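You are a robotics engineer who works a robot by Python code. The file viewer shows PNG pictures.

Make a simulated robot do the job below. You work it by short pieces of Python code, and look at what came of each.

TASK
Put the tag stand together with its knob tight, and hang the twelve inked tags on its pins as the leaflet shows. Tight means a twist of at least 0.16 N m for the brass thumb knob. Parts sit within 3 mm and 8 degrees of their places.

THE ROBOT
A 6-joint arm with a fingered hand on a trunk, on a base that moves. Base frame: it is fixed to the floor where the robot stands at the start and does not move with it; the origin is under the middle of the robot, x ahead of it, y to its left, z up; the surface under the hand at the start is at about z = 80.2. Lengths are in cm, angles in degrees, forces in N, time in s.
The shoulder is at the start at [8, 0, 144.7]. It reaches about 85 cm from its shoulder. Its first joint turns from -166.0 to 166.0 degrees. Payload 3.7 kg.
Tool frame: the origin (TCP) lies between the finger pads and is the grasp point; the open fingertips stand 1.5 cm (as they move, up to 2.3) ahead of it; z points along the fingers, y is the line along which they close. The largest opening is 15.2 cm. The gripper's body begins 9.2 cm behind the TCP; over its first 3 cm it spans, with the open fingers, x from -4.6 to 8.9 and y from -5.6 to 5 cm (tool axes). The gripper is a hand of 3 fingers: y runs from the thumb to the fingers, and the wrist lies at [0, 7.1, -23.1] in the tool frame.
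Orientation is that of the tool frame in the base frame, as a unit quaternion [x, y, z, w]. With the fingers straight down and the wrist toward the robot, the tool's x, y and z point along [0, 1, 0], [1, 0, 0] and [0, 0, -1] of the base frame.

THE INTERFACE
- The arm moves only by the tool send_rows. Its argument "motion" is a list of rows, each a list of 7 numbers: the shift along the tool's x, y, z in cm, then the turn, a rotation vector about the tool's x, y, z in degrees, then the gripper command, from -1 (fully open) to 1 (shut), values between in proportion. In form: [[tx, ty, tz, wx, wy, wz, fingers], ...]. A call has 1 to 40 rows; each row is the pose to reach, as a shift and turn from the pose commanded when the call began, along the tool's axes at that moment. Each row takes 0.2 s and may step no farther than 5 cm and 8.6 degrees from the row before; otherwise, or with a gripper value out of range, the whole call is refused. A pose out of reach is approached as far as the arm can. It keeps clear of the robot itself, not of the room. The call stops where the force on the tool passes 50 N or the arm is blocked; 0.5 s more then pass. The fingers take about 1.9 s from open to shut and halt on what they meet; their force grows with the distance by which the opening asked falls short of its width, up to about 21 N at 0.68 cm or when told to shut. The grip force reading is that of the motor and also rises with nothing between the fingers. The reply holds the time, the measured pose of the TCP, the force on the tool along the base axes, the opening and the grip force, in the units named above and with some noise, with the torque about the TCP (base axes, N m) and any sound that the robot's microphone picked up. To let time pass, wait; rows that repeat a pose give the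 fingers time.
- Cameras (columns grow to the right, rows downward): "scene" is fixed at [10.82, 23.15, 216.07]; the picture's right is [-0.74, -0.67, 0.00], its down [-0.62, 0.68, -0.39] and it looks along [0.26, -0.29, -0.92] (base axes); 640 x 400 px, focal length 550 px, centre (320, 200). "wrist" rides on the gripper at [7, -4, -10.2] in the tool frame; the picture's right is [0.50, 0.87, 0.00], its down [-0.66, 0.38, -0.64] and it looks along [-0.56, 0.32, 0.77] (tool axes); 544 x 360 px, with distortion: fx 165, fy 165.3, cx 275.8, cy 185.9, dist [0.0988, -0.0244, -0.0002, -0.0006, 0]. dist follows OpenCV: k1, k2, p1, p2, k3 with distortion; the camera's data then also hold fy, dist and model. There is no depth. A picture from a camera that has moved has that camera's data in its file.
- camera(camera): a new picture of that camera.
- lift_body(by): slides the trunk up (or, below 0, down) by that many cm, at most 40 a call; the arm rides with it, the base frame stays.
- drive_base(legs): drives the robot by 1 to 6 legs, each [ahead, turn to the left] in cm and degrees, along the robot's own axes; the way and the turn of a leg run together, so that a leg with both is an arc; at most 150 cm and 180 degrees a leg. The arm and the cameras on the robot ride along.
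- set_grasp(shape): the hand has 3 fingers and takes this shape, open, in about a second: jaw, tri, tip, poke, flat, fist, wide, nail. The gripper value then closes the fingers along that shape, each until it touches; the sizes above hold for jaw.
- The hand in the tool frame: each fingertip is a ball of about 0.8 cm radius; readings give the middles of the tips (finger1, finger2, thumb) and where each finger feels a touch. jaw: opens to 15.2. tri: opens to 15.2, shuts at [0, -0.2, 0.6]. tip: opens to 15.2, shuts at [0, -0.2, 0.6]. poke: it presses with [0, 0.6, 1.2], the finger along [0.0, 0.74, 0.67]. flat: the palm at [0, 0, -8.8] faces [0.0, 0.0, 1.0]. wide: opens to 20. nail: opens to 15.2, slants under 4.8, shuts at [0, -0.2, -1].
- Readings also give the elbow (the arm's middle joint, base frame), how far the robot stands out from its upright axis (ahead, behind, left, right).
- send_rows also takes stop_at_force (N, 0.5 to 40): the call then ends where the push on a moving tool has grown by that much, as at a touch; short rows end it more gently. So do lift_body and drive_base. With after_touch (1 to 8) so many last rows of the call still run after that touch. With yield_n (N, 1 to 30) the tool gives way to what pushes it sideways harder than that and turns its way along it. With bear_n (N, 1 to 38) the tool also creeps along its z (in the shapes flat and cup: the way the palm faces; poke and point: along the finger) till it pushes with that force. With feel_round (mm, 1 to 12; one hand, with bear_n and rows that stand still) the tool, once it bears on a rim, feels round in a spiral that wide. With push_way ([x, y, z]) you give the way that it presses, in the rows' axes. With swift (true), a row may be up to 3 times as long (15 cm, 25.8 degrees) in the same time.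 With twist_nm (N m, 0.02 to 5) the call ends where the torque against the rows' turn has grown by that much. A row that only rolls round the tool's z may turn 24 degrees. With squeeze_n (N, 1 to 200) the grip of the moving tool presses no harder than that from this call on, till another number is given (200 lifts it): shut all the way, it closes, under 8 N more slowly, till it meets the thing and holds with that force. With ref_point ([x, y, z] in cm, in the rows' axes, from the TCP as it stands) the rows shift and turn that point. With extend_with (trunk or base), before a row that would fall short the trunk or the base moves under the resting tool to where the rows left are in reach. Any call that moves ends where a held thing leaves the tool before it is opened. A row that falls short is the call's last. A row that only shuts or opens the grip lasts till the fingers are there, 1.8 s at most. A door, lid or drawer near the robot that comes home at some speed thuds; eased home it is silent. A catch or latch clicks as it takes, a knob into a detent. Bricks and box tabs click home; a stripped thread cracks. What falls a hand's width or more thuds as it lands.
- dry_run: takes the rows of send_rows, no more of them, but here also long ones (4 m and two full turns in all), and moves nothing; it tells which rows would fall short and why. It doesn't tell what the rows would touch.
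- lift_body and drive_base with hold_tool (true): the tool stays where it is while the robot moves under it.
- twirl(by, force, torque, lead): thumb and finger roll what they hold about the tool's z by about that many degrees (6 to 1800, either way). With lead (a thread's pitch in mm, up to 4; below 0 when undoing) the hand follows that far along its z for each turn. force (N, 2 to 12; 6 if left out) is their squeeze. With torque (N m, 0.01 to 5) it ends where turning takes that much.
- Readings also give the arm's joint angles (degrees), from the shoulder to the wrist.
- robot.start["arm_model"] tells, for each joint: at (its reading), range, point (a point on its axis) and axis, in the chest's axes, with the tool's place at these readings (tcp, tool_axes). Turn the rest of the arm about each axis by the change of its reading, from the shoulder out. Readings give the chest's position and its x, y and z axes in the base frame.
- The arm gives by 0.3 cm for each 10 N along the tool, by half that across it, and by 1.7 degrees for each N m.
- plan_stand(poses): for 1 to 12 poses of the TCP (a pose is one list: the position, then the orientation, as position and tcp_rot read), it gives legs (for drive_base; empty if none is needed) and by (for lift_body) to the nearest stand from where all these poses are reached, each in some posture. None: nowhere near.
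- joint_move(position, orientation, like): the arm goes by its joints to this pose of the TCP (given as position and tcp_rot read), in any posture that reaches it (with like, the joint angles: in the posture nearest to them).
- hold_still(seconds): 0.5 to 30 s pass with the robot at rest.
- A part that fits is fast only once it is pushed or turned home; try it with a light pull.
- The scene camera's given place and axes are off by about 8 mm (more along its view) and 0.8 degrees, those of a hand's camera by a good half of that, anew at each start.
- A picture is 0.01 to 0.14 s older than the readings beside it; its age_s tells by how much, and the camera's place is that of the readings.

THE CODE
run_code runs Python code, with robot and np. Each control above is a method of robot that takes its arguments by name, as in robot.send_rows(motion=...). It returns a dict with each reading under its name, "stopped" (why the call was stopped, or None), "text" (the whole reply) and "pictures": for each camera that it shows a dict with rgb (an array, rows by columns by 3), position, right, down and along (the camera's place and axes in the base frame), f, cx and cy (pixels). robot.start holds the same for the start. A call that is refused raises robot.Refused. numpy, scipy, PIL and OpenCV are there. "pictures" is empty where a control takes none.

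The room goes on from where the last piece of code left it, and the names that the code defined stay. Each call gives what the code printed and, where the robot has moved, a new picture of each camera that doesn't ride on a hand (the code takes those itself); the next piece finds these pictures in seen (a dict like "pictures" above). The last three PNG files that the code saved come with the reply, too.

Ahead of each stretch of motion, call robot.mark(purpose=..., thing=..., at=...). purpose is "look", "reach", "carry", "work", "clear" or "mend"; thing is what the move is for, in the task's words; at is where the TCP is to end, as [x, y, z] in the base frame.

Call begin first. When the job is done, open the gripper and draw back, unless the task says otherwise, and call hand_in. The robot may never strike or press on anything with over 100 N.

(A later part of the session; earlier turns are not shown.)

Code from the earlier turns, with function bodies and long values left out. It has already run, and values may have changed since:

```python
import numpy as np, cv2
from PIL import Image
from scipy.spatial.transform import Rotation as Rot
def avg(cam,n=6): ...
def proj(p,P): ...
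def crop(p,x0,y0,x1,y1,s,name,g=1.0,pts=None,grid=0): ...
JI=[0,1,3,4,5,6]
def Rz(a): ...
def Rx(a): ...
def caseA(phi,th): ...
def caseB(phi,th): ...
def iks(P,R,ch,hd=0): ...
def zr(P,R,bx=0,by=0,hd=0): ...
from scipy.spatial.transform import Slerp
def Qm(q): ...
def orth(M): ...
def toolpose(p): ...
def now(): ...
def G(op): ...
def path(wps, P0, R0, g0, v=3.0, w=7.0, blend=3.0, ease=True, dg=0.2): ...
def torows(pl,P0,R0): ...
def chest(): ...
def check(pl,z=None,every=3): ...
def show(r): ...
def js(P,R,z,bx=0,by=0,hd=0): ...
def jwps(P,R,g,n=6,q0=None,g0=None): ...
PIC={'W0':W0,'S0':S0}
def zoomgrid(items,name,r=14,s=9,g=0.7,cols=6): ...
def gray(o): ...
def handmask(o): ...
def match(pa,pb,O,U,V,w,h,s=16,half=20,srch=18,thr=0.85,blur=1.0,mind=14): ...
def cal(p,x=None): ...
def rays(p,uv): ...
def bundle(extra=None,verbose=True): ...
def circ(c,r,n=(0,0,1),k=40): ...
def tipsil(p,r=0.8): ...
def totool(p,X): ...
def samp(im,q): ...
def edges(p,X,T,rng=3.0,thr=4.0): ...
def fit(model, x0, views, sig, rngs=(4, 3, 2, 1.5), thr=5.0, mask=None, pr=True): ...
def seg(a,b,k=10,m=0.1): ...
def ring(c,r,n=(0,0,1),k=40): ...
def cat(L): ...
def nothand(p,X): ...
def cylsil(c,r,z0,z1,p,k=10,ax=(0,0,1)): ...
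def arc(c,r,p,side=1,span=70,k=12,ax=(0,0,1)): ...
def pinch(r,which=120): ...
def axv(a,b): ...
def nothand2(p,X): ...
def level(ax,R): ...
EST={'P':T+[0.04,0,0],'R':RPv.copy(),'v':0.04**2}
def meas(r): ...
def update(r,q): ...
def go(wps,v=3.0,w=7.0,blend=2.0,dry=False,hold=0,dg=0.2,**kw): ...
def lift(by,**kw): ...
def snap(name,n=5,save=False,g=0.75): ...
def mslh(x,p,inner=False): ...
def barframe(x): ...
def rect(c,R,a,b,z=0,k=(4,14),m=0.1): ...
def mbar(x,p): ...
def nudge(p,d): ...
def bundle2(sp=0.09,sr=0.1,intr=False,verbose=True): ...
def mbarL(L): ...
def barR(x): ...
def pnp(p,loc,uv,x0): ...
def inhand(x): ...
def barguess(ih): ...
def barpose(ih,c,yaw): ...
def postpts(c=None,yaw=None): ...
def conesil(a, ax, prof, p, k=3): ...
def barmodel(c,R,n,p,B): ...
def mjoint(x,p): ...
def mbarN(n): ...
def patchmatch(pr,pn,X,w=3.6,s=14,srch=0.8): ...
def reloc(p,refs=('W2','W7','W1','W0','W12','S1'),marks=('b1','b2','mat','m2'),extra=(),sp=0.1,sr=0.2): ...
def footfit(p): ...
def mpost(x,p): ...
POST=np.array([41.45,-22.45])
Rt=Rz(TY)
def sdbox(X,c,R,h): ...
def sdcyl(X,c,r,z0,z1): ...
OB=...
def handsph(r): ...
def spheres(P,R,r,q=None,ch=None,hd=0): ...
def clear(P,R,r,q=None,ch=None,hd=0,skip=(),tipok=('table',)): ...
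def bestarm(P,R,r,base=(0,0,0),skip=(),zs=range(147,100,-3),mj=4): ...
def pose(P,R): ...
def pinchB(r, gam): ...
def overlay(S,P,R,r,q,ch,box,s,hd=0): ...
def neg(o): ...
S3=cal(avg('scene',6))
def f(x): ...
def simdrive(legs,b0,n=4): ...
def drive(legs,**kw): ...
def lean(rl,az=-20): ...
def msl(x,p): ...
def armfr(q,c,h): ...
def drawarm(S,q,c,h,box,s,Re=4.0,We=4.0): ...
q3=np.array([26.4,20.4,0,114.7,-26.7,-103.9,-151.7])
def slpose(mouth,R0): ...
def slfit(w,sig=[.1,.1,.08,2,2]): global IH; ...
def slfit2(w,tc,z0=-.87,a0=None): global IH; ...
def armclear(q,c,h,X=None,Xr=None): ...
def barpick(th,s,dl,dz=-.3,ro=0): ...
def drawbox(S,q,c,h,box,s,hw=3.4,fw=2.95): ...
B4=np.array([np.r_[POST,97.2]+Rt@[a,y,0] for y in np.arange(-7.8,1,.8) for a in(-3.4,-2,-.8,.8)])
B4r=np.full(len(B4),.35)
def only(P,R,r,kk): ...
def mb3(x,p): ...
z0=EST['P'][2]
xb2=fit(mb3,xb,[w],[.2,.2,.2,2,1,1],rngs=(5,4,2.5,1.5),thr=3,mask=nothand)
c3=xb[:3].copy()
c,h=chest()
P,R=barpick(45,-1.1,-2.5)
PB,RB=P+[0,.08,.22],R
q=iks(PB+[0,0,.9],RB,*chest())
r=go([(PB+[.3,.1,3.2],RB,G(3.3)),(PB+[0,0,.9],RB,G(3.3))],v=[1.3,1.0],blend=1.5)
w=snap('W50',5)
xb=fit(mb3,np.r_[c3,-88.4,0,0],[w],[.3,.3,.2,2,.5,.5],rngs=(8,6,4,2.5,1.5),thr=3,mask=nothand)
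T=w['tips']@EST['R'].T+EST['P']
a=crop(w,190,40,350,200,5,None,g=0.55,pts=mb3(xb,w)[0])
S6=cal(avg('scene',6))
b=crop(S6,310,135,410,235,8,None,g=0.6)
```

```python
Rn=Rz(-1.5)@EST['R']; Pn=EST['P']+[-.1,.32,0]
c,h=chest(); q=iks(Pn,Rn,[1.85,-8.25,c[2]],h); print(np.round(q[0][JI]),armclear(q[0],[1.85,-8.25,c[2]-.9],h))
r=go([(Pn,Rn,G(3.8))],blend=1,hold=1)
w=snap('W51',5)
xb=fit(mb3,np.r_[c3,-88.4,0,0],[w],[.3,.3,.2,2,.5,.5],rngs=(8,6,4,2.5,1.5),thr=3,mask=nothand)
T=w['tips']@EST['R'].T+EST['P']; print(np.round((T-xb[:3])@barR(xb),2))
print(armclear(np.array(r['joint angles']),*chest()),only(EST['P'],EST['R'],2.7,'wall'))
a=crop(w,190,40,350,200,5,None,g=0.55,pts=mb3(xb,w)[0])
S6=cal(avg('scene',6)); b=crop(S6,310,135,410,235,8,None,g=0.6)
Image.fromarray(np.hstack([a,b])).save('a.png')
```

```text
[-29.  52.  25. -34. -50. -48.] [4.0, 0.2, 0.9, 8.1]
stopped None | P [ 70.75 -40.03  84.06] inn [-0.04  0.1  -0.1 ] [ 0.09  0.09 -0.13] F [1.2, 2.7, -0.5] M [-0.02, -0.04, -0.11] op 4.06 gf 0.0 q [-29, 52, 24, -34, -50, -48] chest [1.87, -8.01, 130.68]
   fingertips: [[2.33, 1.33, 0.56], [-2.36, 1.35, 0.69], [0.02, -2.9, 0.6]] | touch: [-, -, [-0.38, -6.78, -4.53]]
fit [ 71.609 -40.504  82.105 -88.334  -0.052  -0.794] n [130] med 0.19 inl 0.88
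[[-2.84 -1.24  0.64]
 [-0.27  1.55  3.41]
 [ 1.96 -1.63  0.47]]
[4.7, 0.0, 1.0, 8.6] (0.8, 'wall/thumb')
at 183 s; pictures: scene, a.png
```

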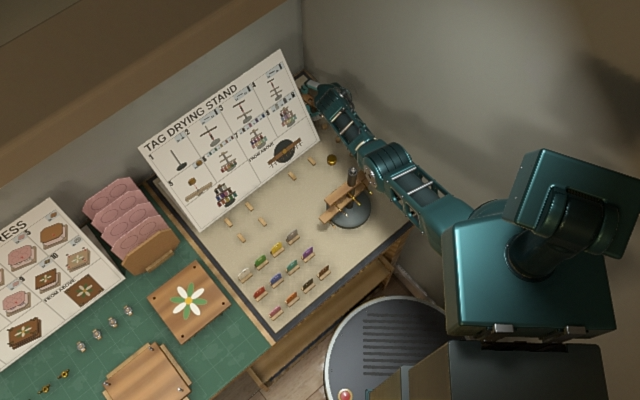

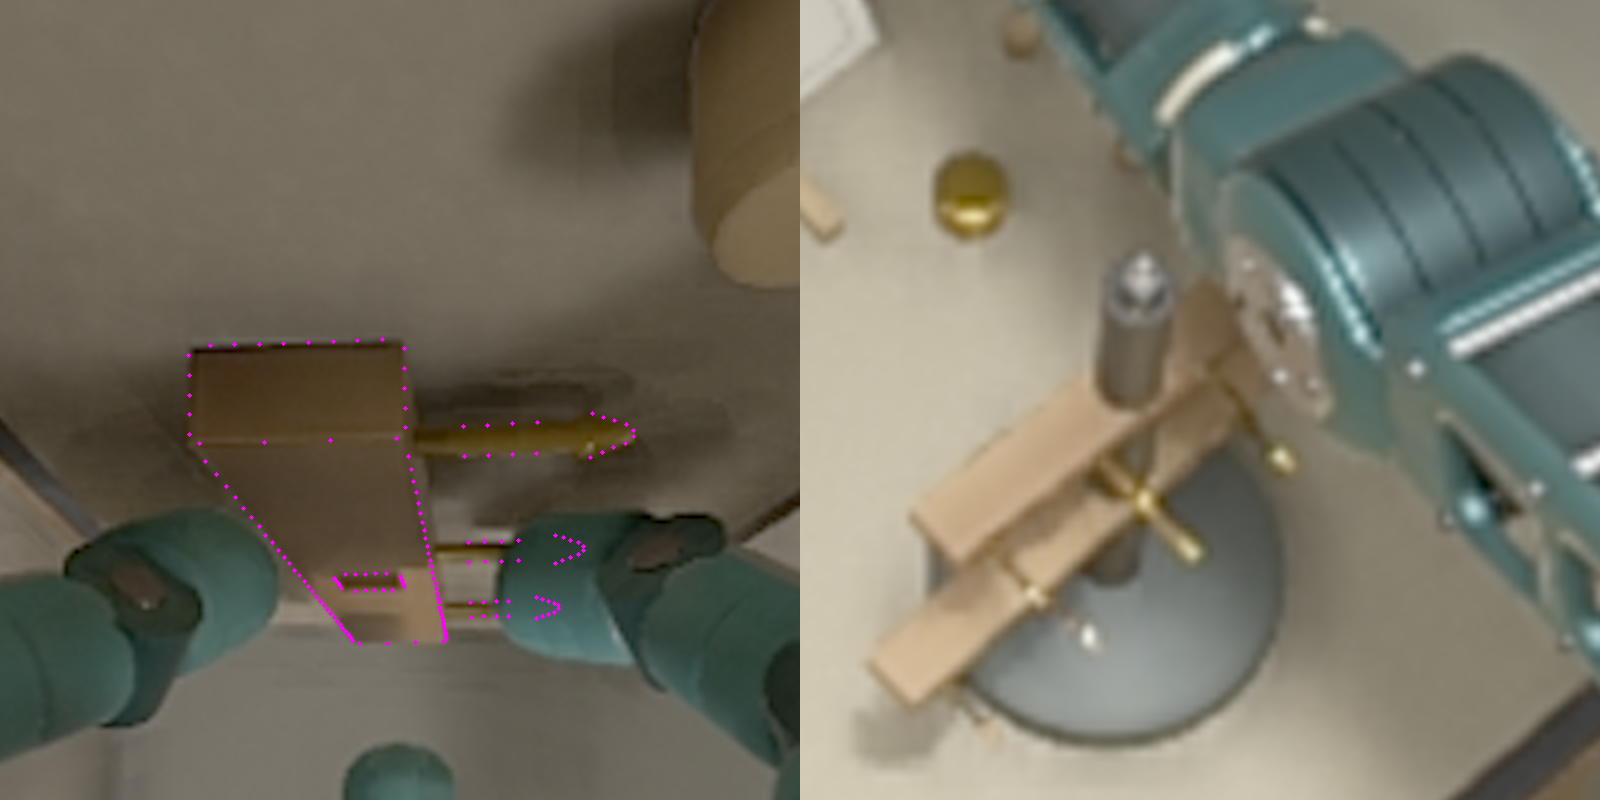

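```python
q=np.array(r['joint angles']); c,h=chest(); pts,lat=armfr(q,c,h); f=pts[5]-pts[4]; f/=np.linalg.norm(f); up=np.cross(f,lat)
print(np.round(pts,1)); 
for z in(103.6,104.4,105.4): print(z,np.round((np.r_[POST,z]-pts[4])@np.c_[f,lat,up],2))
print('wall touch',OB['wall'](EST['P']+EST['R']@np.array([-0.38,-6.78,-4.53])))
print(armclear(q,c-[0,0,1.1],h))
```

```text
[[  7.  -14.1 140.5]
 [  7.  -14.1 130.7]
 [ 14.6 -17.  124.4]
 [ 34.2 -24.4 112.4]
 [ 41.  -27.  107. ]
 [ 57.2 -33.1 102.8]
 [ 59.2 -37.1  97.5]]
103.6 [-0.35  4.39 -3.6 ]
104.4 [-0.54  4.39 -2.82]
105.4 [-0.78  4.39 -1.85]
wall touch 0.703765547489316
[4.0, -0.1, 0.7, 8.0]
at 183 s; pictures: none, as the robot has not moved
```

```python
OB['wall']=lambda X:(X-np.array([81.53,-48.79,0]))@Rt[:,1]-0.7
r=lift(-1.05)
r=go([(None,None,G(1.5))],blend=0,hold=2,squeeze_n=9)
w=snap('W52',5)
xb=fit(mb3,np.r_[c3+[0,.45,0],-88.4,0,0],[w],[.3,.5,.3,4,3,4],rngs=(14,10,6,4,2.5,1.5),thr=3,mask=nothand)
T=w['tips']@EST['R'].T+EST['P']; print(np.round((T-xb[:3])@barR(xb),2))
a=crop(w,190,60,350,220,5,None,g=0.55,pts=mb3(xb,w)[0])
S6=cal(avg('scene',6)); b=crop(S6,310,135,410,235,8,None,g=0.6)
Image.fromarray(np.hstack([a,b])).save('a.png')
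```

```text
stopped None | P [ 70.68 -40.21  83.41] inn [-0.07 -0.18  0.41] [-0.19 -0.02 -0.32] F [-0.6, 1.0, 6.2] M [-0.13, 0.03, -0.2] op 3.81 gf 0.1 q [-29, 52, 26, -34, -51, -48] chest [1.7, -8.13, 129.75]
   fingertips: [[2.33, 1.33, 0.56], [-2.36, 1.35, 0.69], [0.01, -2.62, 0.46]] | touch: [[2.42, 0.78, 1.63], -, [0.46, -2.82, 1.52]]
stopped None | P [ 70.68 -40.32  83.03] inn [ 0.   -0.11 -0.39] [0.23 0.08 0.34] F [-0.3, -1.0, 2.1] M [-0.04, -0.05, 0.01] op 2.27 gf 8.7 q [-29, 52, 25, -34, -50, -49] chest [1.84, -8.31, 129.63]
   mean force: [-0.52, -0.39, 3.68] | fingertips: [[1.75, 0.96, 0.63], [-0.53, 0.27, 0.06], [-0.06, -1.72, 0.49]] | touch: [[1.41, 0.53, 0.59], -, [0.25, -1.45, 0.68]]
fit [ 71.662 -40.189  82.034 -90.298  -0.287  -1.517] n [83] med 0.1 inl 0.89
[[-1.59 -1.2  -0.14]
 [ 0.22 -0.53  1.37]
 [ 1.64 -1.26  0.03]]
at 185 s; pictures: scene, a.png
```

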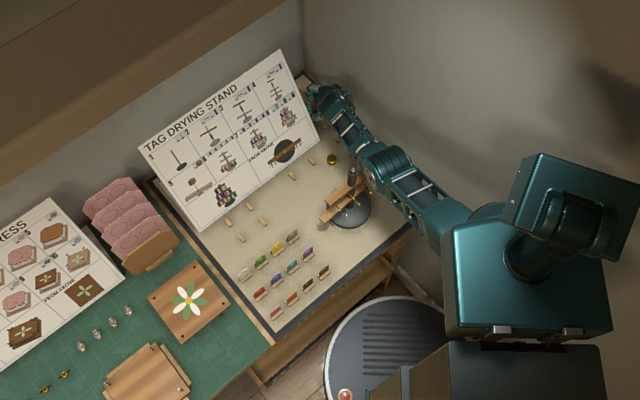

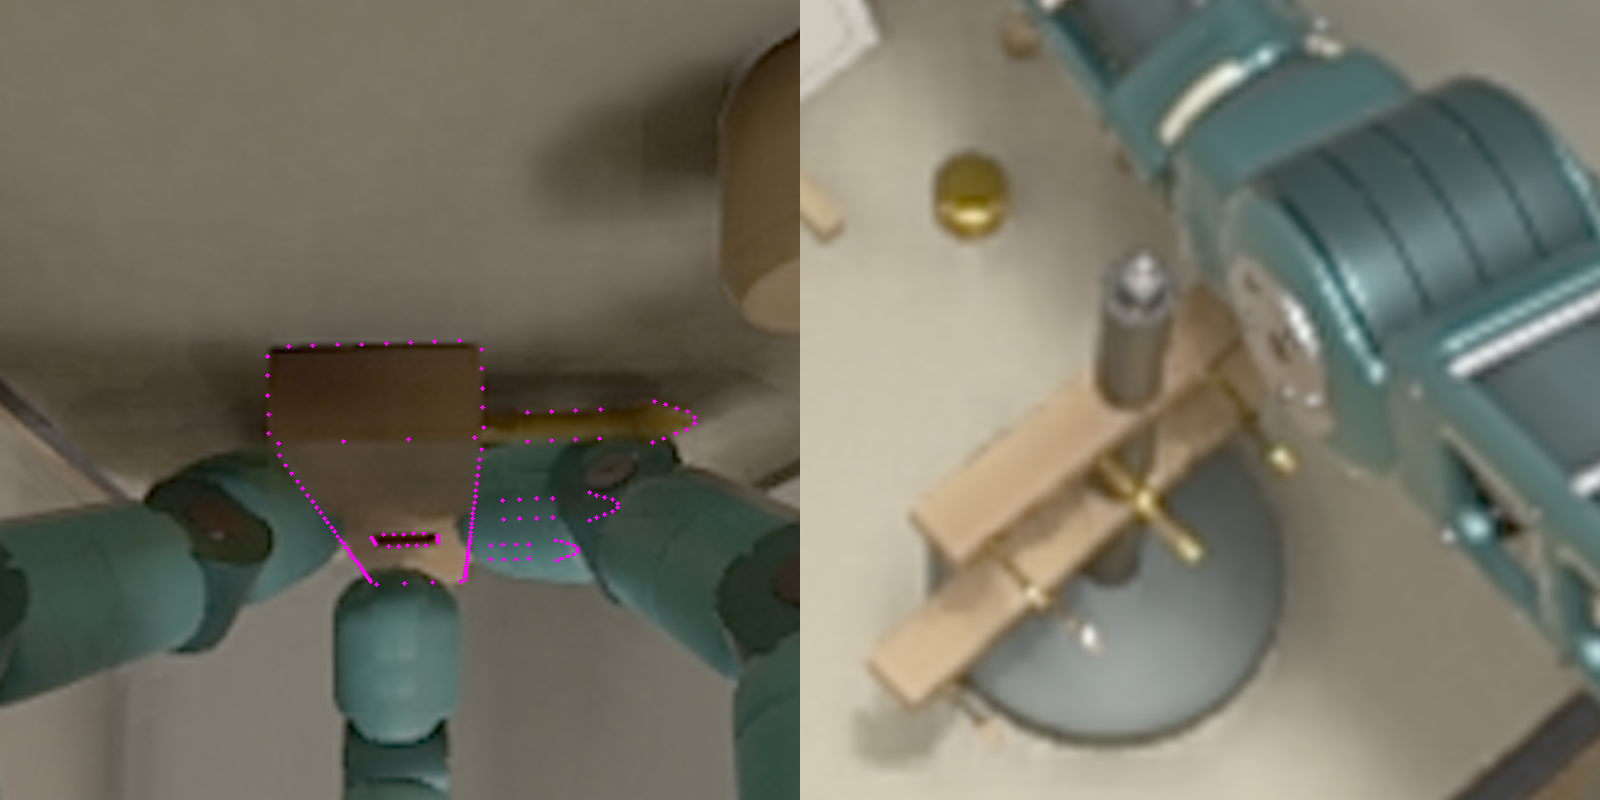

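```python
def touches(r):
    l=[l for l in r['text'].split('\n') if l.startswith('touch:')]
    return eval(l[0][6:].replace('-,','None,').replace(' -]',' None]')) if l else [None]*3
print([np.round((EST['P']+EST['R']@t-xb[:3])@barR(xb),2) for t in touches(r) if t])
ih=inhand(xb)
robot.mark(purpose='carry',thing='3-pin arm',at=[41.4,-23.3,105.6])
r=lift(1.8)
w=snap('W53',5)
xb=fit(mb3,barguess(ih),[w],[.2,.2,.3,3,6,3],rngs=(10,6,4,2.5,1.5),thr=3,mask=nothand); ih=inhand(xb)
print([np.round((EST['P']+EST['R']@t-xb[:3])@barR(xb),2) for t in touches(r) if t])
crop(w,190,40,350,220,5,'a.png',g=0.55,pts=mb3(xb,w)[0]);
```

```text
[array([-1.04, -1.19, -0.07]), array([ 1.25, -1.2 , -0.19])]
stopped None | P [ 70.72 -40.19  84.76] inn [ 0.06  0.17 -0.1 ] [0.12 0.14 0.06] F [0.8, 0.6, 0.2] M [0.01, -0.01, 0.01] op 2.28 gf 4.2 q [-29, 51, 26, -33, -51, -49] chest [2.01, -8.16, 131.28]
   fingertips: [[1.84, 0.93, 0.58], [-1.14, 0.7, 0.37], [0.01, -2.01, 0.66]] | touch: [[1.51, 0.48, 0.59], -, [0.23, -1.44, 0.62]]
fit [ 71.838 -40.094  83.625 -90.293  -2.238  -0.953] n [84] med 0.18 inl 0.82
[array([-1.08, -1.41, -0.07]), array([ 1.23, -1.37, -0.02])]
at 186 s; pictures: scene, a.png
```

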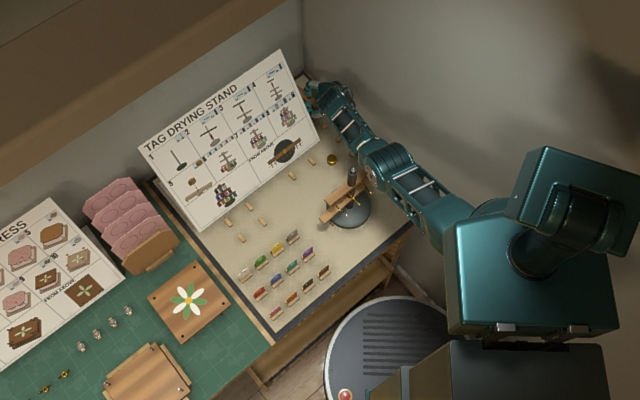

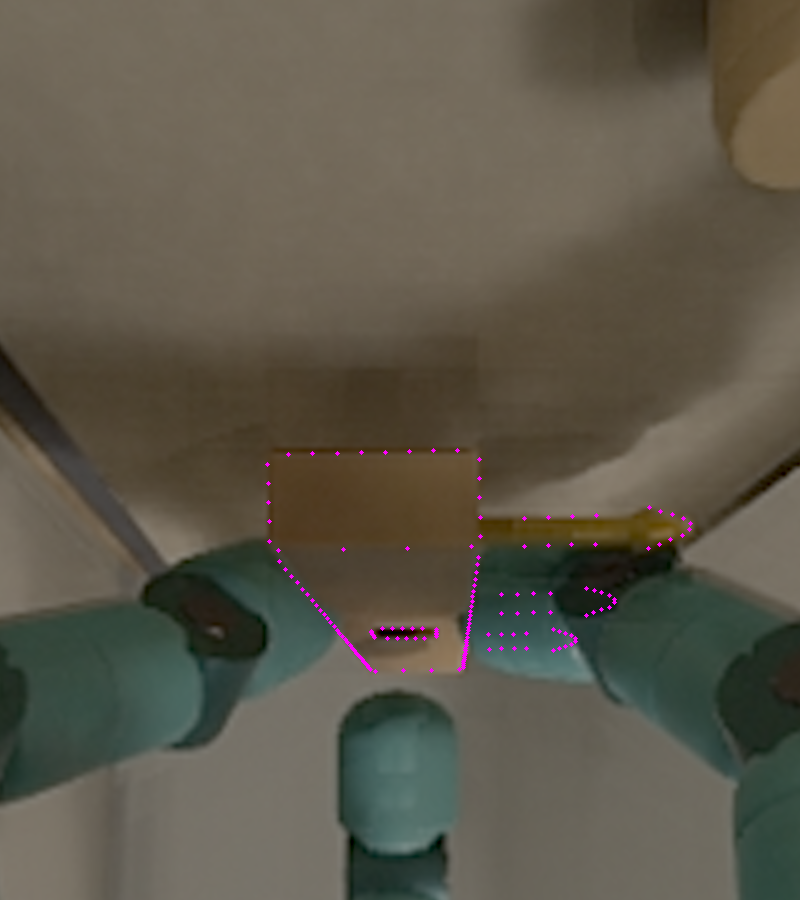

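```python
ih0=ih
r=lift(5.0)
w=snap('W54',5)
xb=fit(mb3,barguess(ih),[w],[.2,.2,.3,3,6,3],rngs=(10,6,4,2.5,1.5),thr=3,mask=nothand); ih=inhand(xb)
print(np.round(ih0[0],2),np.round(ih[0],2),[np.round((EST['P']+EST['R']@t-xb[:3])@barR(xb),2) for t in touches(r) if t])
a=crop(w,210,110,330,200,7,None,g=0.55,pts=mb3(xb,w)[0]); b=crop(cal(PIC['W53']),210,110,330,200,7,None,g=0.55)
Image.fromarray(np.hstack([a,b])).save('a.png')
```

```text
stopped None | P [ 70.75 -40.15  89.78] inn [0.04 0.06 0.02] [ 0.02 -0.08 -0.08] F [-0.9, 0.0, -0.7] M [-0.01, -0.01, -0.03] op 2.26 gf 3.8 q [-29, 52, 26, -34, -50, -49] chest [1.95, -8.3, 136.39]
   fingertips: [[1.84, 0.93, 0.58], [-1.14, 0.7, 0.37], [0.01, -2.01, 0.66]] | touch: [[1.43, 0.46, 0.6], -, [0.3, -1.41, 0.58]]
fit [ 71.878 -40.065  88.632 -90.277  -1.713  -0.137] n [83] med 0.13 inl 0.76
[0.09 0.12 1.59] [0.08 0.11 1.6 ] [array([-1.03, -1.37, -0.03]), array([ 1.15, -1.44,  0.01])]
at 188 s; pictures: scene, a.png
```

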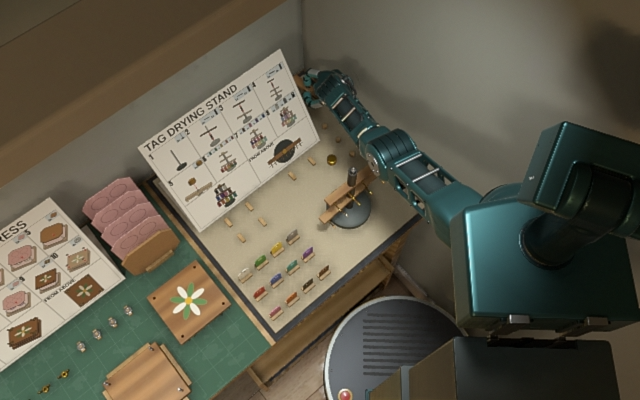

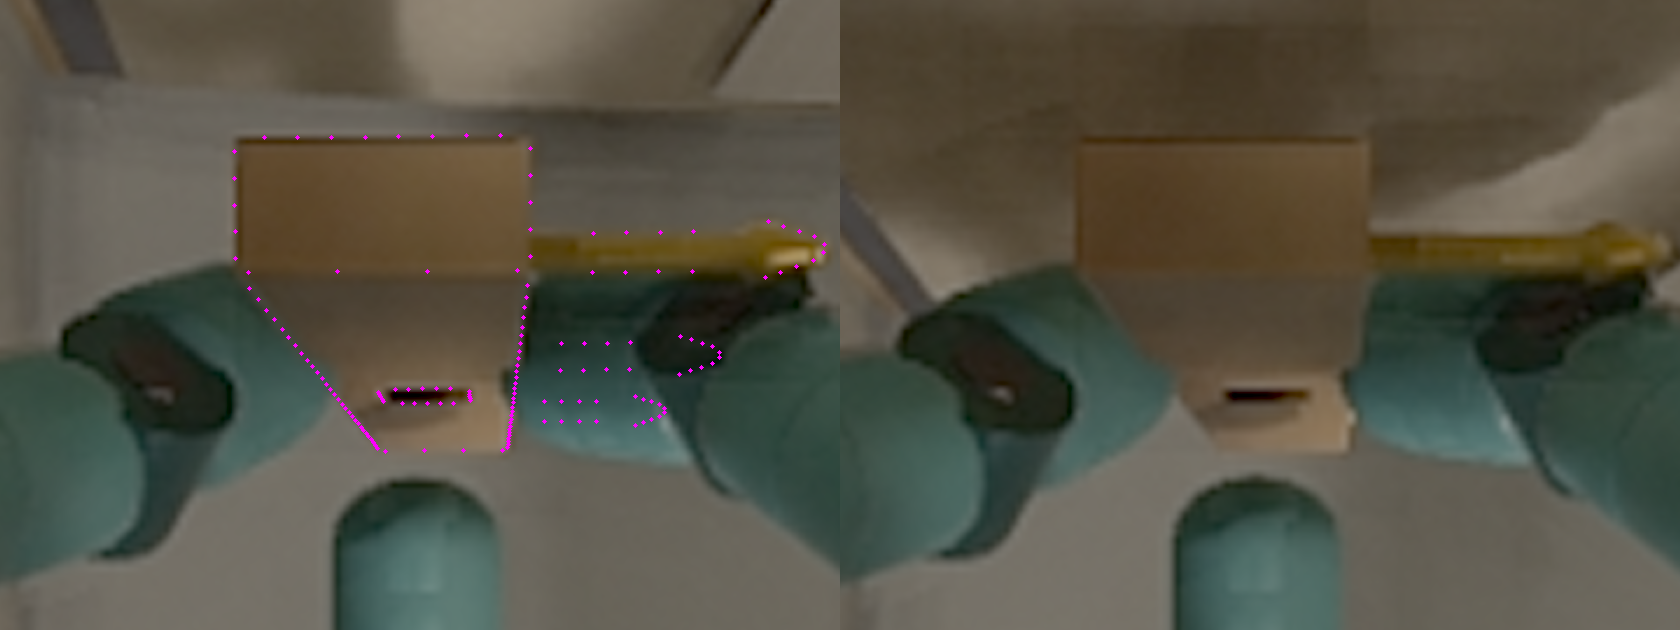

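```python
r=lift(11.1)
w=snap('W55',5)
xb=fit(mb3,barguess(ih),[w],[.1,.1,.1,2,3,2],rngs=(5,3,2,1.5),thr=3,mask=nothand); ih=inhand(xb); print(np.round(ih[0],2))
PP,RP=barpose(ih,[41.46+2.6,-22.42-.35,106.9],-7.8)
P0,R0=EST['P'].copy(),EST['R'].copy(); Rm=Slerp([0,1],Rot.from_matrix([R0,RP]))
wps=[(P0+[-5,1.3,1.8],R0,None),([55,-30.5,107.6],Rm(.5).as_matrix(),None),(PP+[3,-1.6,.2],Rm(.93).as_matrix(),None),(PP,RP,None)]
pl=go(wps,v=[1.8,2.6,2.6,1.3],w=6,blend=2.5,dry=True); c,h=chest()
BL=np.array([[a,y,z] for a in(-3.6,1.1) for y in(-5.6,0,5.6) for z in(0,-1)])
for p_,R_,g_ in pl:
    q=iks(p_,R_,c,h); X=p_+R_@ih[0]+BL@(R_@ih[1]).T
    print(np.round(p_,1),clear(p_,R_,2.0),armclear(q[0],c,h) if q else None,min((round(float(f(X).min()),1),k) for k,f in OB.items()))
```

```text
stopped None | P [ 70.78 -40.24 100.87] inn [ 0.04 -0.12 -0.01] [-0.02 -0.06  0.02] F [-0.7, -0.3, 0.3] M [0.02, 0.0, 0.01] op 2.26 gf 4.1 q [-29, 52, 25, -34, -50, -49] chest [1.85, -8.3, 147.46]
   fingertips: [[1.84, 0.93, 0.58], [-1.21, 0.68, 0.45], [0.01, -2.01, 0.66]] | touch: [[1.49, 0.43, 0.65], -, [0.36, -1.45, 0.55]]
fit [ 71.932 -40.155  99.716 -90.213  -1.725   0.356] n [80] med 0.12 inl 0.86
[0.07 0.11 1.63]
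0 [ 70.4 -40.1 101. ] [[-29, 50, 30, -33, -53, -51], [-29, 50, 30, 147, 53, 129]] elbow [ 35.   5. 128.]
3 [ 66.3 -38.9 102.5] [[-28, 35, 61, -27, -67, -63]] elbow [ 30.   2. 122.]
6 [ 61.6 -35.6 104.6] [[-25, 25, 83, -14, -72, -85]] elbow [ 26.  -1. 118.]
9 [ 56.9 -32.  106.7] [[-20, 20, 97, 1, -77, -107]] elbow [ 24.  -3. 117.]
12 [ 52.6 -29.  107.8] [[-16, 18, 102, 16, -83, -126]] elbow [ 23.  -4. 116.]
15 [ 48.5 -26.5 108.1] [[-13, 18, 103, 28, -90, -142]] elbow [ 23.  -5. 116.]
18 [ 44.9 -24.5 108.1] [[-12, 16, 106, 34, -96, -151]] elbow [ 22.  -6. 116.]
20 [ 44. -24. 108.] [[-11, 15, 107, 35, -97, -152]] elbow [ 22.  -6. 115.]
21 every row is in reach
fingertips at the last pose, as now bent (base frame): [[42.1, -23.8, 106.9], [44.1, -22.6, 108.8], [45.5, -24.3, 107.0]]
[ 70.4 -40.1 101. ] (0.3, 'wall/thumb') [19.1, 14.1, 13.7, 20.9] (2.4, 'leaflet')
[ 69.4 -39.9 101.4] (0.4, 'wall/thumb') [17.5, 12.6, 12.3, 20.1] (2.3, 'leaflet')
[ 67.9 -39.5 101.9] (0.6, 'wall/thumb') [16.4, 11.4, 11.2, 19.9] (2.6, 'leaflet')
[ 66.3 -38.9 102.5] (0.9, 'wall/thumb') [15.9, 10.8, 10.6, 20.1] (1.1, 'leaflet')
[ 64.7 -38.  103.2] (1.3, 'wall/thumb') [16.0, 10.6, 10.5, 20.1] (0.6, 'leaflet')
[ 63.1 -36.9 103.9] (1.6, 'wall/palm') [16.3, 11.0, 10.8, 19.9] (2.9, 'leaflet')
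[ 61.6 -35.6 104.6] (1.6, 'wall/palm') [16.8, 11.5, 11.4, 19.9] (3.8, 'leaflet')
[ 60.  -34.4 105.3] (1.8, 'wall/palm') [17.4, 12.2, 12.1, 20.0] (5.7, 'leaflet')
[ 58.4 -33.2 106. ] (2.0, 'wall/palm') [17.9, 12.9, 12.9, 20.3] (7.7, 'leaflet')
[ 56.9 -32.  106.7] (2.3, 'wall/palm') [18.4, 13.6, 13.7, 20.5] (9.0, 'wall')
[ 55.4 -30.8 107.3] (2.3, 'wall/cam') [18.7, 14.2, 14.4, 20.7] (9.6, 'wall')
[ 53.9 -29.8 107.7] (2.2, 'wall/cam') [19.0, 14.7, 15.0, 21.0] (9.6, 'post')
[ 52.6 -29.  107.8] (2.0, 'wall/cam') [19.3, 15.1, 15.5, 21.1] (8.6, 'post')
[ 51.2 -28.2 107.9] (1.7, 'wall/wrist') [19.4, 15.4, 16.1, 21.2] (7.0, 'post')
[ 49.8 -27.3 108. ] (1.1, 'wall/wrist') [19.5, 15.7, 16.5, 21.3] (5.3, 'post')
[ 48.5 -26.5 108.1] (0.7, 'wall/wrist') [19.6, 15.9, 17.0, 21.4] (3.7, 'post')
[ 47.2 -25.7 108.2] (0.4, 'wall/wrist') [19.7, 16.1, 17.3, 21.5] (2.1, 'post')
[ 46.  -25.  108.1] (0.4, 'wall/wrist') [20.0, 16.3, 17.6, 21.7] (0.8, 'post')
[ 44.9 -24.5 108.1] (0.6, 'wall/wrist') [20.3, 16.6, 17.8, 21.9] (0.5, 'post')
[ 44.2 -24.1 108. ] (0.7, 'wall/wrist') [20.6, 16.8, 18.0, 22.0] (0.4, 'post')
[ 44. -24. 108.] (0.7, 'wall/wrist') [20.7, 16.8, 18.1, 22.1] (0.5, 'post')
at 189 s; pictures: scene
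```

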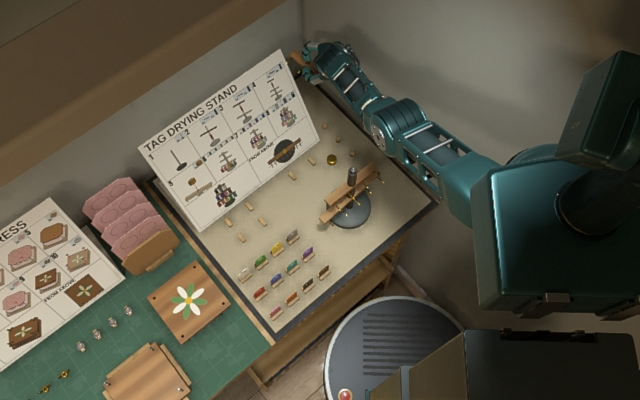

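```python
S7=cal(avg('scene',8)); q=np.array(r['joint angles']); c,h=chest()
def wristpts(q,c,h,P,R,Rw=3.3,Hw=3.2,Rh=3.1,zh=(-14,-18,-21)):
    pts,lat=armfr(q,c,h); a=R@[1,0,0]; f=pts[5]-pts[4]; n=np.cross(f,P-pts[5]); 
    d=pts[6]-pts[5]; a=np.cross(d,R[:,2]); a/=np.linalg.norm(a)
    return [circ(pts[5]+s*Hw*a,Rw,a,50) for s in(1,-1)]+[circ(P+R@[0,0,z],Rh,R[:,2],50) for z in zh]
def show(S,L,box,s):
    o=crop(S,*box,s,None,g=0.55)
    for X,col in zip(L,[(255,0,255),(255,0,255),(255,255,0),(0,255,0),(255,0,0)]):
        for u in proj(S,X): cv2.circle(o,(int((u[0]-box[0])*s),int((u[1]-box[1])*s)),1,col,-1)
    return o
box=(285,25,385,125)
Image.fromarray(np.hstack([crop(S7,*box,8,None,g=0.55),show(S7,wristpts(q,c,h,EST['P'],EST['R']),box,8)])).save('a.png')
print(np.round(EST['R'].T@(armfr(q,c,h)[0][5]-EST['P']),2),np.round(EST['R'].T@(armfr(q,c,h)[0][6]-EST['P']),2))
qq=iks(PP,RP,c,h)[0]; print(np.round(RP.T@(armfr(qq,c,h)[0][5]-PP),2),[round(OB['wall'](X).min(),2) for X in wristpts(qq,c,h,PP,RP)])
```

```text
[  0.08   7.04 -23.11] [  0.09   2.54 -17.75]
[ -0.02   7.07 -23.06] [np.float64(3.87), np.float64(0.2), np.float64(6.55), np.float64(3.64), np.float64(1.45)]
at 189 s; pictures: a.png
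```

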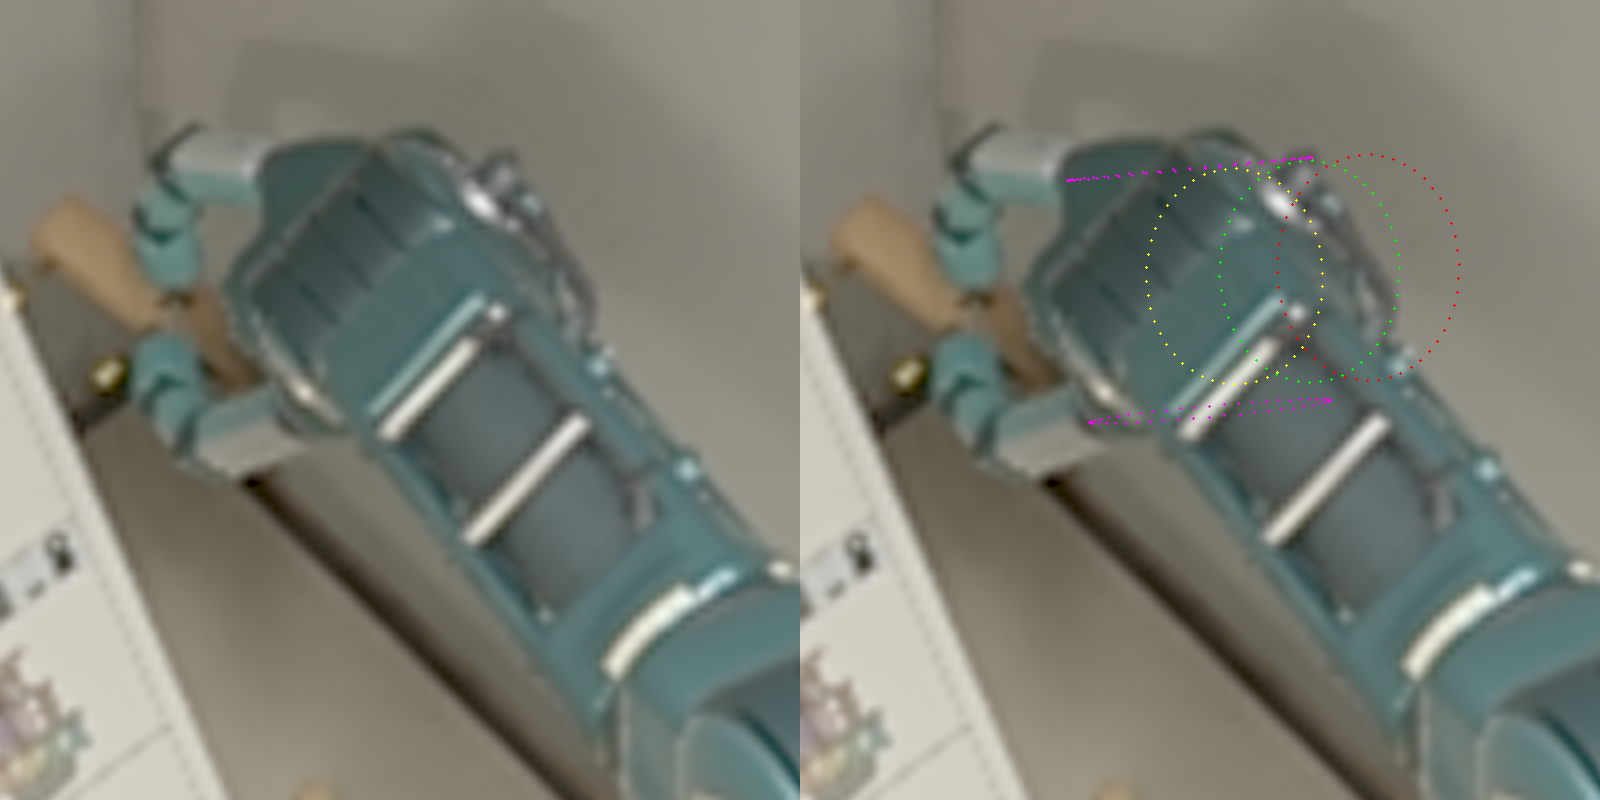

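```python
def wristpts(q,c,h,Rw=3.2,Hw=3.1):
    pts,lat=armfr(q,c,h); a=np.cross(pts[5]-pts[4],pts[6]-pts[5]); a/=np.linalg.norm(a)
    return [circ(pts[5]+s*Hw*a,Rw,a,50) for s in(1,-1)]
a=show(S7,wristpts(q,c,h),box,8); b=show(S3,wristpts(q3,[.04,.05,146.43],0),(300,85,400,185),8)
Image.fromarray(np.hstack([a,b])).save('a.png')
for pit in(0,-2,-4):
  for yw in(-7.8,-10):
    for zz in(147.4,142,137):
        R=Rz(yw)@Rx(pit)@ih[1].T; o=[]
        for z in(106.8,105):
            P=np.array([41.46,-22.42,z])-R@ih[0]; qq=iks(P,R,[c[0],c[1],zz],h)
            o.append((np.round(qq[0][JI]).astype(int).tolist(),round(min(OB['wall'](X).min() for X in wristpts(qq[0],[c[0],c[1],zz],h)),2)) if qq else None)
        print(pit,yw,zz,o)
```

```text
0 -7.8 147.4 [([-9, 12, 112, 36, -99, -153], np.float64(0.43)), ([-9, 10, 109, 36, -96, -155], np.float64(0.39))]
0 -7.8 142 [([-9, 17, 118, 38, -108, -146], np.float64(0.55)), ([-9, 15, 116, 37, -105, -148], np.float64(0.5))]
0 -7.8 137 [None, ([-9, 20, 121, 39, -114, -141], np.float64(0.63))]
0 -10 147.4 [([-9, 11, 113, 35, -99, -151], np.float64(0.71)), ([-9, 9, 111, 35, -96, -153], np.float64(0.67))]
0 -10 142 [([-9, 16, 120, 37, -108, -144], np.float64(0.83)), ([-9, 14, 118, 36, -105, -147], np.float64(0.79))]
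0 -10 137 [None, ([-9, 19, 123, 38, -113, -140], np.float64(0.92))]
-2 -7.8 147.4 [([-10, 12, 113, 34, -100, -153], np.float64(1.15)), ([-10, 10, 111, 34, -97, -155], np.float64(1.12))]
-2 -7.8 142 [([-10, 17, 120, 36, -109, -146], np.float64(1.28)), ([-10, 15, 118, 35, -106, -148], np.float64(1.24))]
-2 -7.8 137 [None, ([-10, 20, 123, 37, -114, -142], np.float64(1.37))]
-2 -10 147.4 [([-10, 11, 115, 33, -99, -151], np.float64(1.43)), ([-10, 9, 112, 33, -96, -153], np.float64(1.4))]
-2 -10 142 [([-10, 16, 121, 35, -109, -144], np.float64(1.57)), ([-10, 14, 119, 34, -105, -147], np.float64(1.52))]
-2 -10 137 [None, ([-10, 20, 124, 36, -114, -140], np.float64(1.66))]
-4 -7.8 147.4 [([-11, 11, 115, 32, -100, -153], np.float64(1.9)), ([-11, 10, 112, 32, -97, -155], np.float64(1.87))]
-4 -7.8 142 [([-11, 17, 121, 34, -110, -146], np.float64(2.04)), ([-11, 15, 119, 33, -106, -148], np.float64(1.99))]
-4 -7.8 137 [None, None]
-4 -10 147.4 [([-11, 10, 116, 31, -99, -151], np.float64(2.19)), ([-11, 9, 114, 31, -96, -153], np.float64(2.14))]
-4 -10 142 [([-11, 16, 122, 33, -109, -145], np.float64(2.33)), ([-11, 14, 120, 32, -106, -147], np.float64(2.28))]
-4 -10 137 [None, ([-11, 20, 125, 34, -115, -141], np.float64(2.43))]
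at 189 s; pictures: a.png
```

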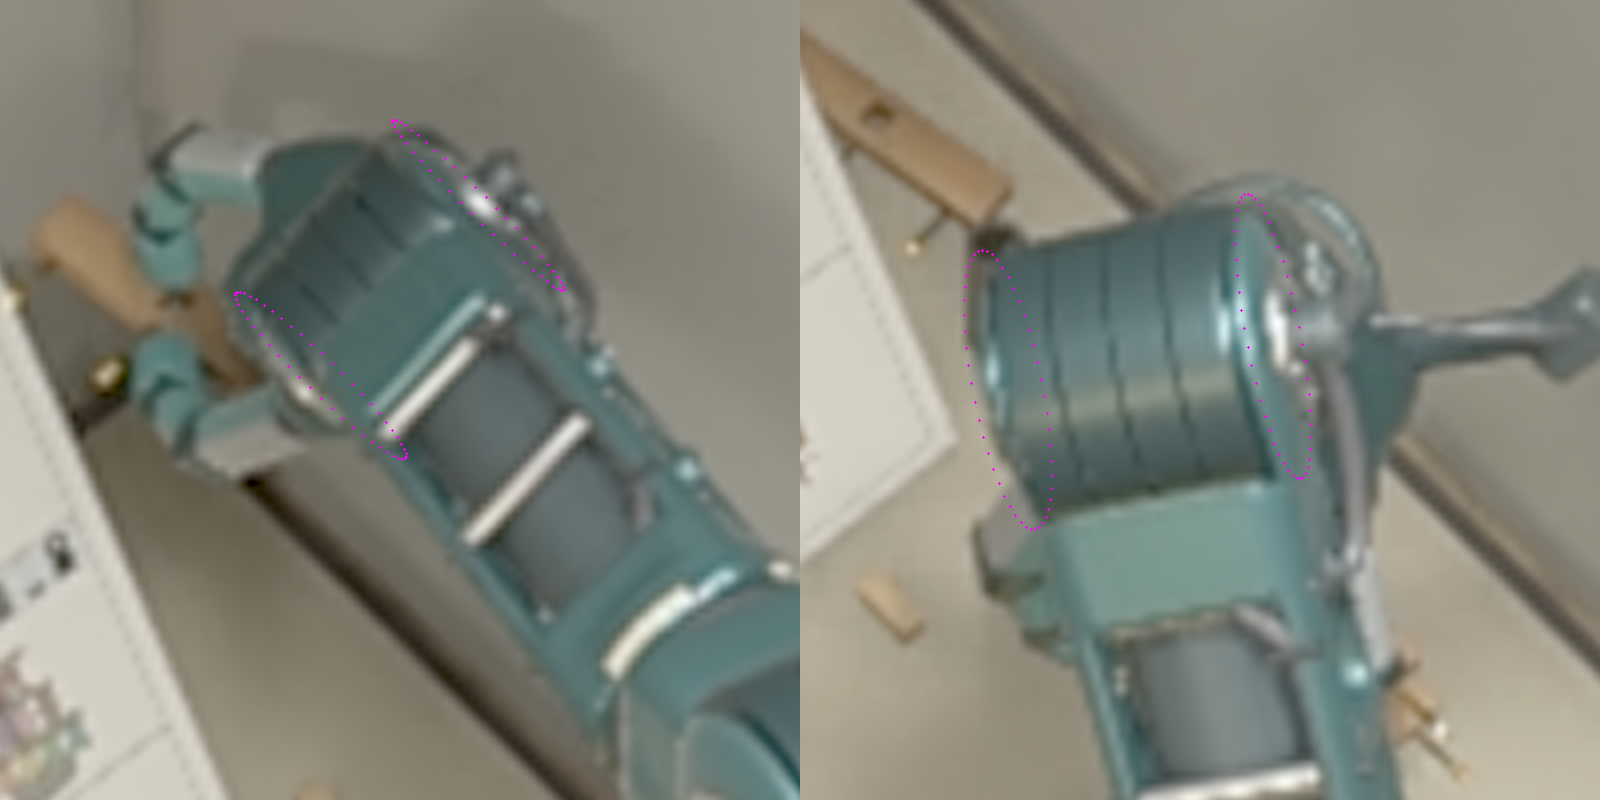

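```python
def barpose2(ih,c,yaw,pit):
    R=Rz(yaw)@Rx(pit)@ih[1].T; return np.array(c)-R@ih[0],R
PP,RP=barpose2(ih,[41.46+2.6,-22.42-.1,106.9],-8.2,-2)
Rm=Slerp([0,1],Rot.from_matrix([R0,RP]))
wps=[(P0+[-8,1.9,2.6],Rm(.02).as_matrix(),None),([54,-30.5,107.6],Rm(.47).as_matrix(),None),(PP+[3.2,-1.2,.2],Rm(.92).as_matrix(),None),(PP,RP,None)]
pl=go(wps,v=[2.0,2.6,2.6,1.3],w=6,blend=2.5,dry=True); c,h=chest()
BL=np.array([[a,y,z] for a in(-3.6,1.1) for y in np.linspace(-5.6,5.6,8) for z in(0,-1)])
for p_,R_,g_ in pl:
    q=iks(p_,R_,c,h); X=p_+R_@ih[0]+BL@(R_@ih[1]).T
    print(np.round(p_,1),clear(p_,R_,2.0),round(min(OB['wall'](X).min() for X in wristpts(q[0],c,h)),2),min((round(float(f(X).min()),1),k) for k,f in OB.items()))
```

```text
0 [ 70.4 -40.1 101. ] [[-29, 49, 31, -32, -53, -51], [-29, 49, 31, 148, 53, 129]] elbow [ 34.   5. 128.]
3 [ 65.8 -39.  102.5] [[-28, 34, 63, -26, -67, -63]] elbow [ 29.   2. 121.]
6 [ 60.8 -36.6 104.4] [[-25, 24, 85, -19, -74, -79]] elbow [ 25.  -1. 118.]
9 [ 56.6 -32.8 106.4] [[-21, 19, 98, -4, -78, -100]] elbow [ 23.  -3. 116.]
12 [ 52.7 -29.5 107.7] [[-18, 17, 105, 9, -83, -119]] elbow [ 22.  -4. 116.]
15 [ 49.4 -26.7 108. ] [[-15, 17, 106, 22, -88, -136]] elbow [ 22.  -5. 116.]
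18 [ 46.1 -24.5 108.2] [[-13, 16, 107, 30, -94, -148]] elbow [ 22.  -5. 116.]
21 [ 44.  -23.7 108.1] [[-13, 15, 109, 32, -97, -151]] elbow [ 22.  -6. 115.]
22 every row is in reach
fingertips at the last pose, as now bent (base frame): [[42.1, -23.6, 106.9], [44.1, -22.3, 108.8], [45.5, -24.1, 107.0]]
[ 70.4 -40.1 101. ] (0.3, 'wall/thumb') 6.83 (2.5, 'leaflet')
[ 69.3 -39.9 101.4] (0.4, 'wall/thumb') 6.9 (2.2, 'leaflet')
[ 67.6 -39.5 101.9] (0.5, 'wall/thumb') 6.99 (1.8, 'leaflet')
[ 65.8 -39.  102.5] (0.7, 'wall/thumb') 7.08 (1.2, 'leaflet')
[ 64.  -38.5 103.1] (0.9, 'wall/thumb') 7.12 (1.2, 'leaflet')
[ 62.3 -37.7 103.7] (1.2, 'wall/thumb') 6.99 (3.0, 'leaflet')
[ 60.8 -36.6 104.4] (1.6, 'wall/palm') 6.66 (4.9, 'leaflet')
[ 59.4 -35.3 105. ] (1.8, 'wall/palm') 6.23 (5.8, 'leaflet')
[ 58.  -34.1 105.7] (2.0, 'wall/palm') 5.78 (7.5, 'leaflet')
[ 56.6 -32.8 106.4] (2.2, 'wall/palm') 5.34 (8.4, 'wall')
[ 55.2 -31.6 107. ] (2.6, 'wall/palm') 4.9 (9.1, 'wall')
[ 53.9 -30.5 107.5] (2.7, 'wall/cam') 4.38 (9.5, 'post')
[ 52.7 -29.5 107.7] (2.5, 'wall/cam') 3.79 (8.4, 'post')
[ 51.6 -28.6 107.8] (2.5, 'wall/cam') 3.17 (7.3, 'post')
[ 50.5 -27.6 107.9] (2.5, 'wall/cam') 2.63 (6.1, 'post')
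[ 49.4 -26.7 108. ] (2.3, 'wall/wrist') 2.18 (4.7, 'post')
[ 48.3 -25.8 108.1] (2.0, 'wall/wrist') 1.85 (3.3, 'post')
[ 47.2 -25.1 108.2] (1.8, 'wall/wrist') 1.65 (2.0, 'post')
[ 46.1 -24.5 108.2] (1.7, 'wall/wrist') 1.55 (0.9, 'post')
[ 44.9 -24.  108.1] (1.4, 'post/f1') 1.5 (0.5, 'post')
[ 44.2 -23.8 108.1] (0.9, 'post/f1') 1.48 (0.5, 'post')
[ 44.  -23.7 108.1] (0.8, 'post/f1') 1.47 (0.6, 'post')
at 189 s; pictures: scene
```

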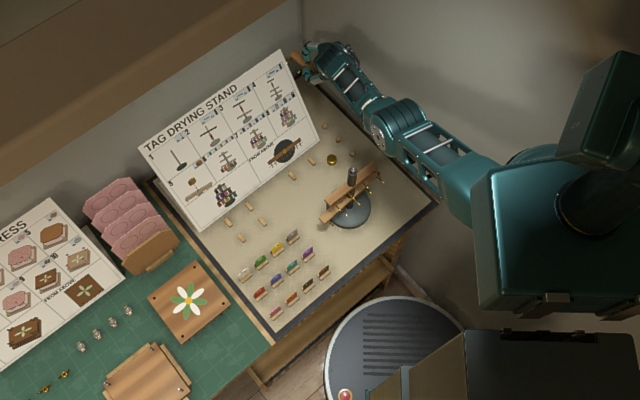

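```python
PP=PP+[0,0,.25]
wps=[(P0+[-2.5,.75,.9],R0,None),(P0+[-8,1.9,2.8],Rm(.02).as_matrix(),None),([54,-30.5,107.7],Rm(.47).as_matrix(),None),(PP+[3.2,-1.2,.2],Rm(.92).as_matrix(),None),(PP,RP,None)]
r=go(wps,v=[1.0,2.0,2.6,2.6,1.3],w=6,blend=2.5)
w=snap('W56',6,save=True)
xb=fit(mb3,barguess(ih),[w],[.1,.1,.1,2,3,2],rngs=(5,3,2,1.5),thr=3,mask=nothand); ih=inhand(xb); print(np.round(ih[0],2))
```

```text
stopped None | P [ 43.89 -23.58 108.37] inn [-0.09  0.1   0.06] [-0.05 -0.12  0.  ] F [0.4, 0.8, -0.6] M [0.03, -0.01, 0.0] op 2.25 gf 3.7 q [-12, 14, 110, 33, -98, -151] chest [1.82, -8.29, 147.46]
   fingertips: [[1.84, 0.93, 0.58], [-1.17, 0.65, 0.41], [0.01, -2.01, 0.66]] | touch: [[1.45, 0.5, 0.55], -, [0.42, -1.38, 0.54]]
fit [ 43.957 -22.471 107.296  -8.567  -2.617  -1.508] n [94] med 0.21 inl 0.73
[0.05 0.13 1.54]
at 195 s; pictures: scene, W56.png
```

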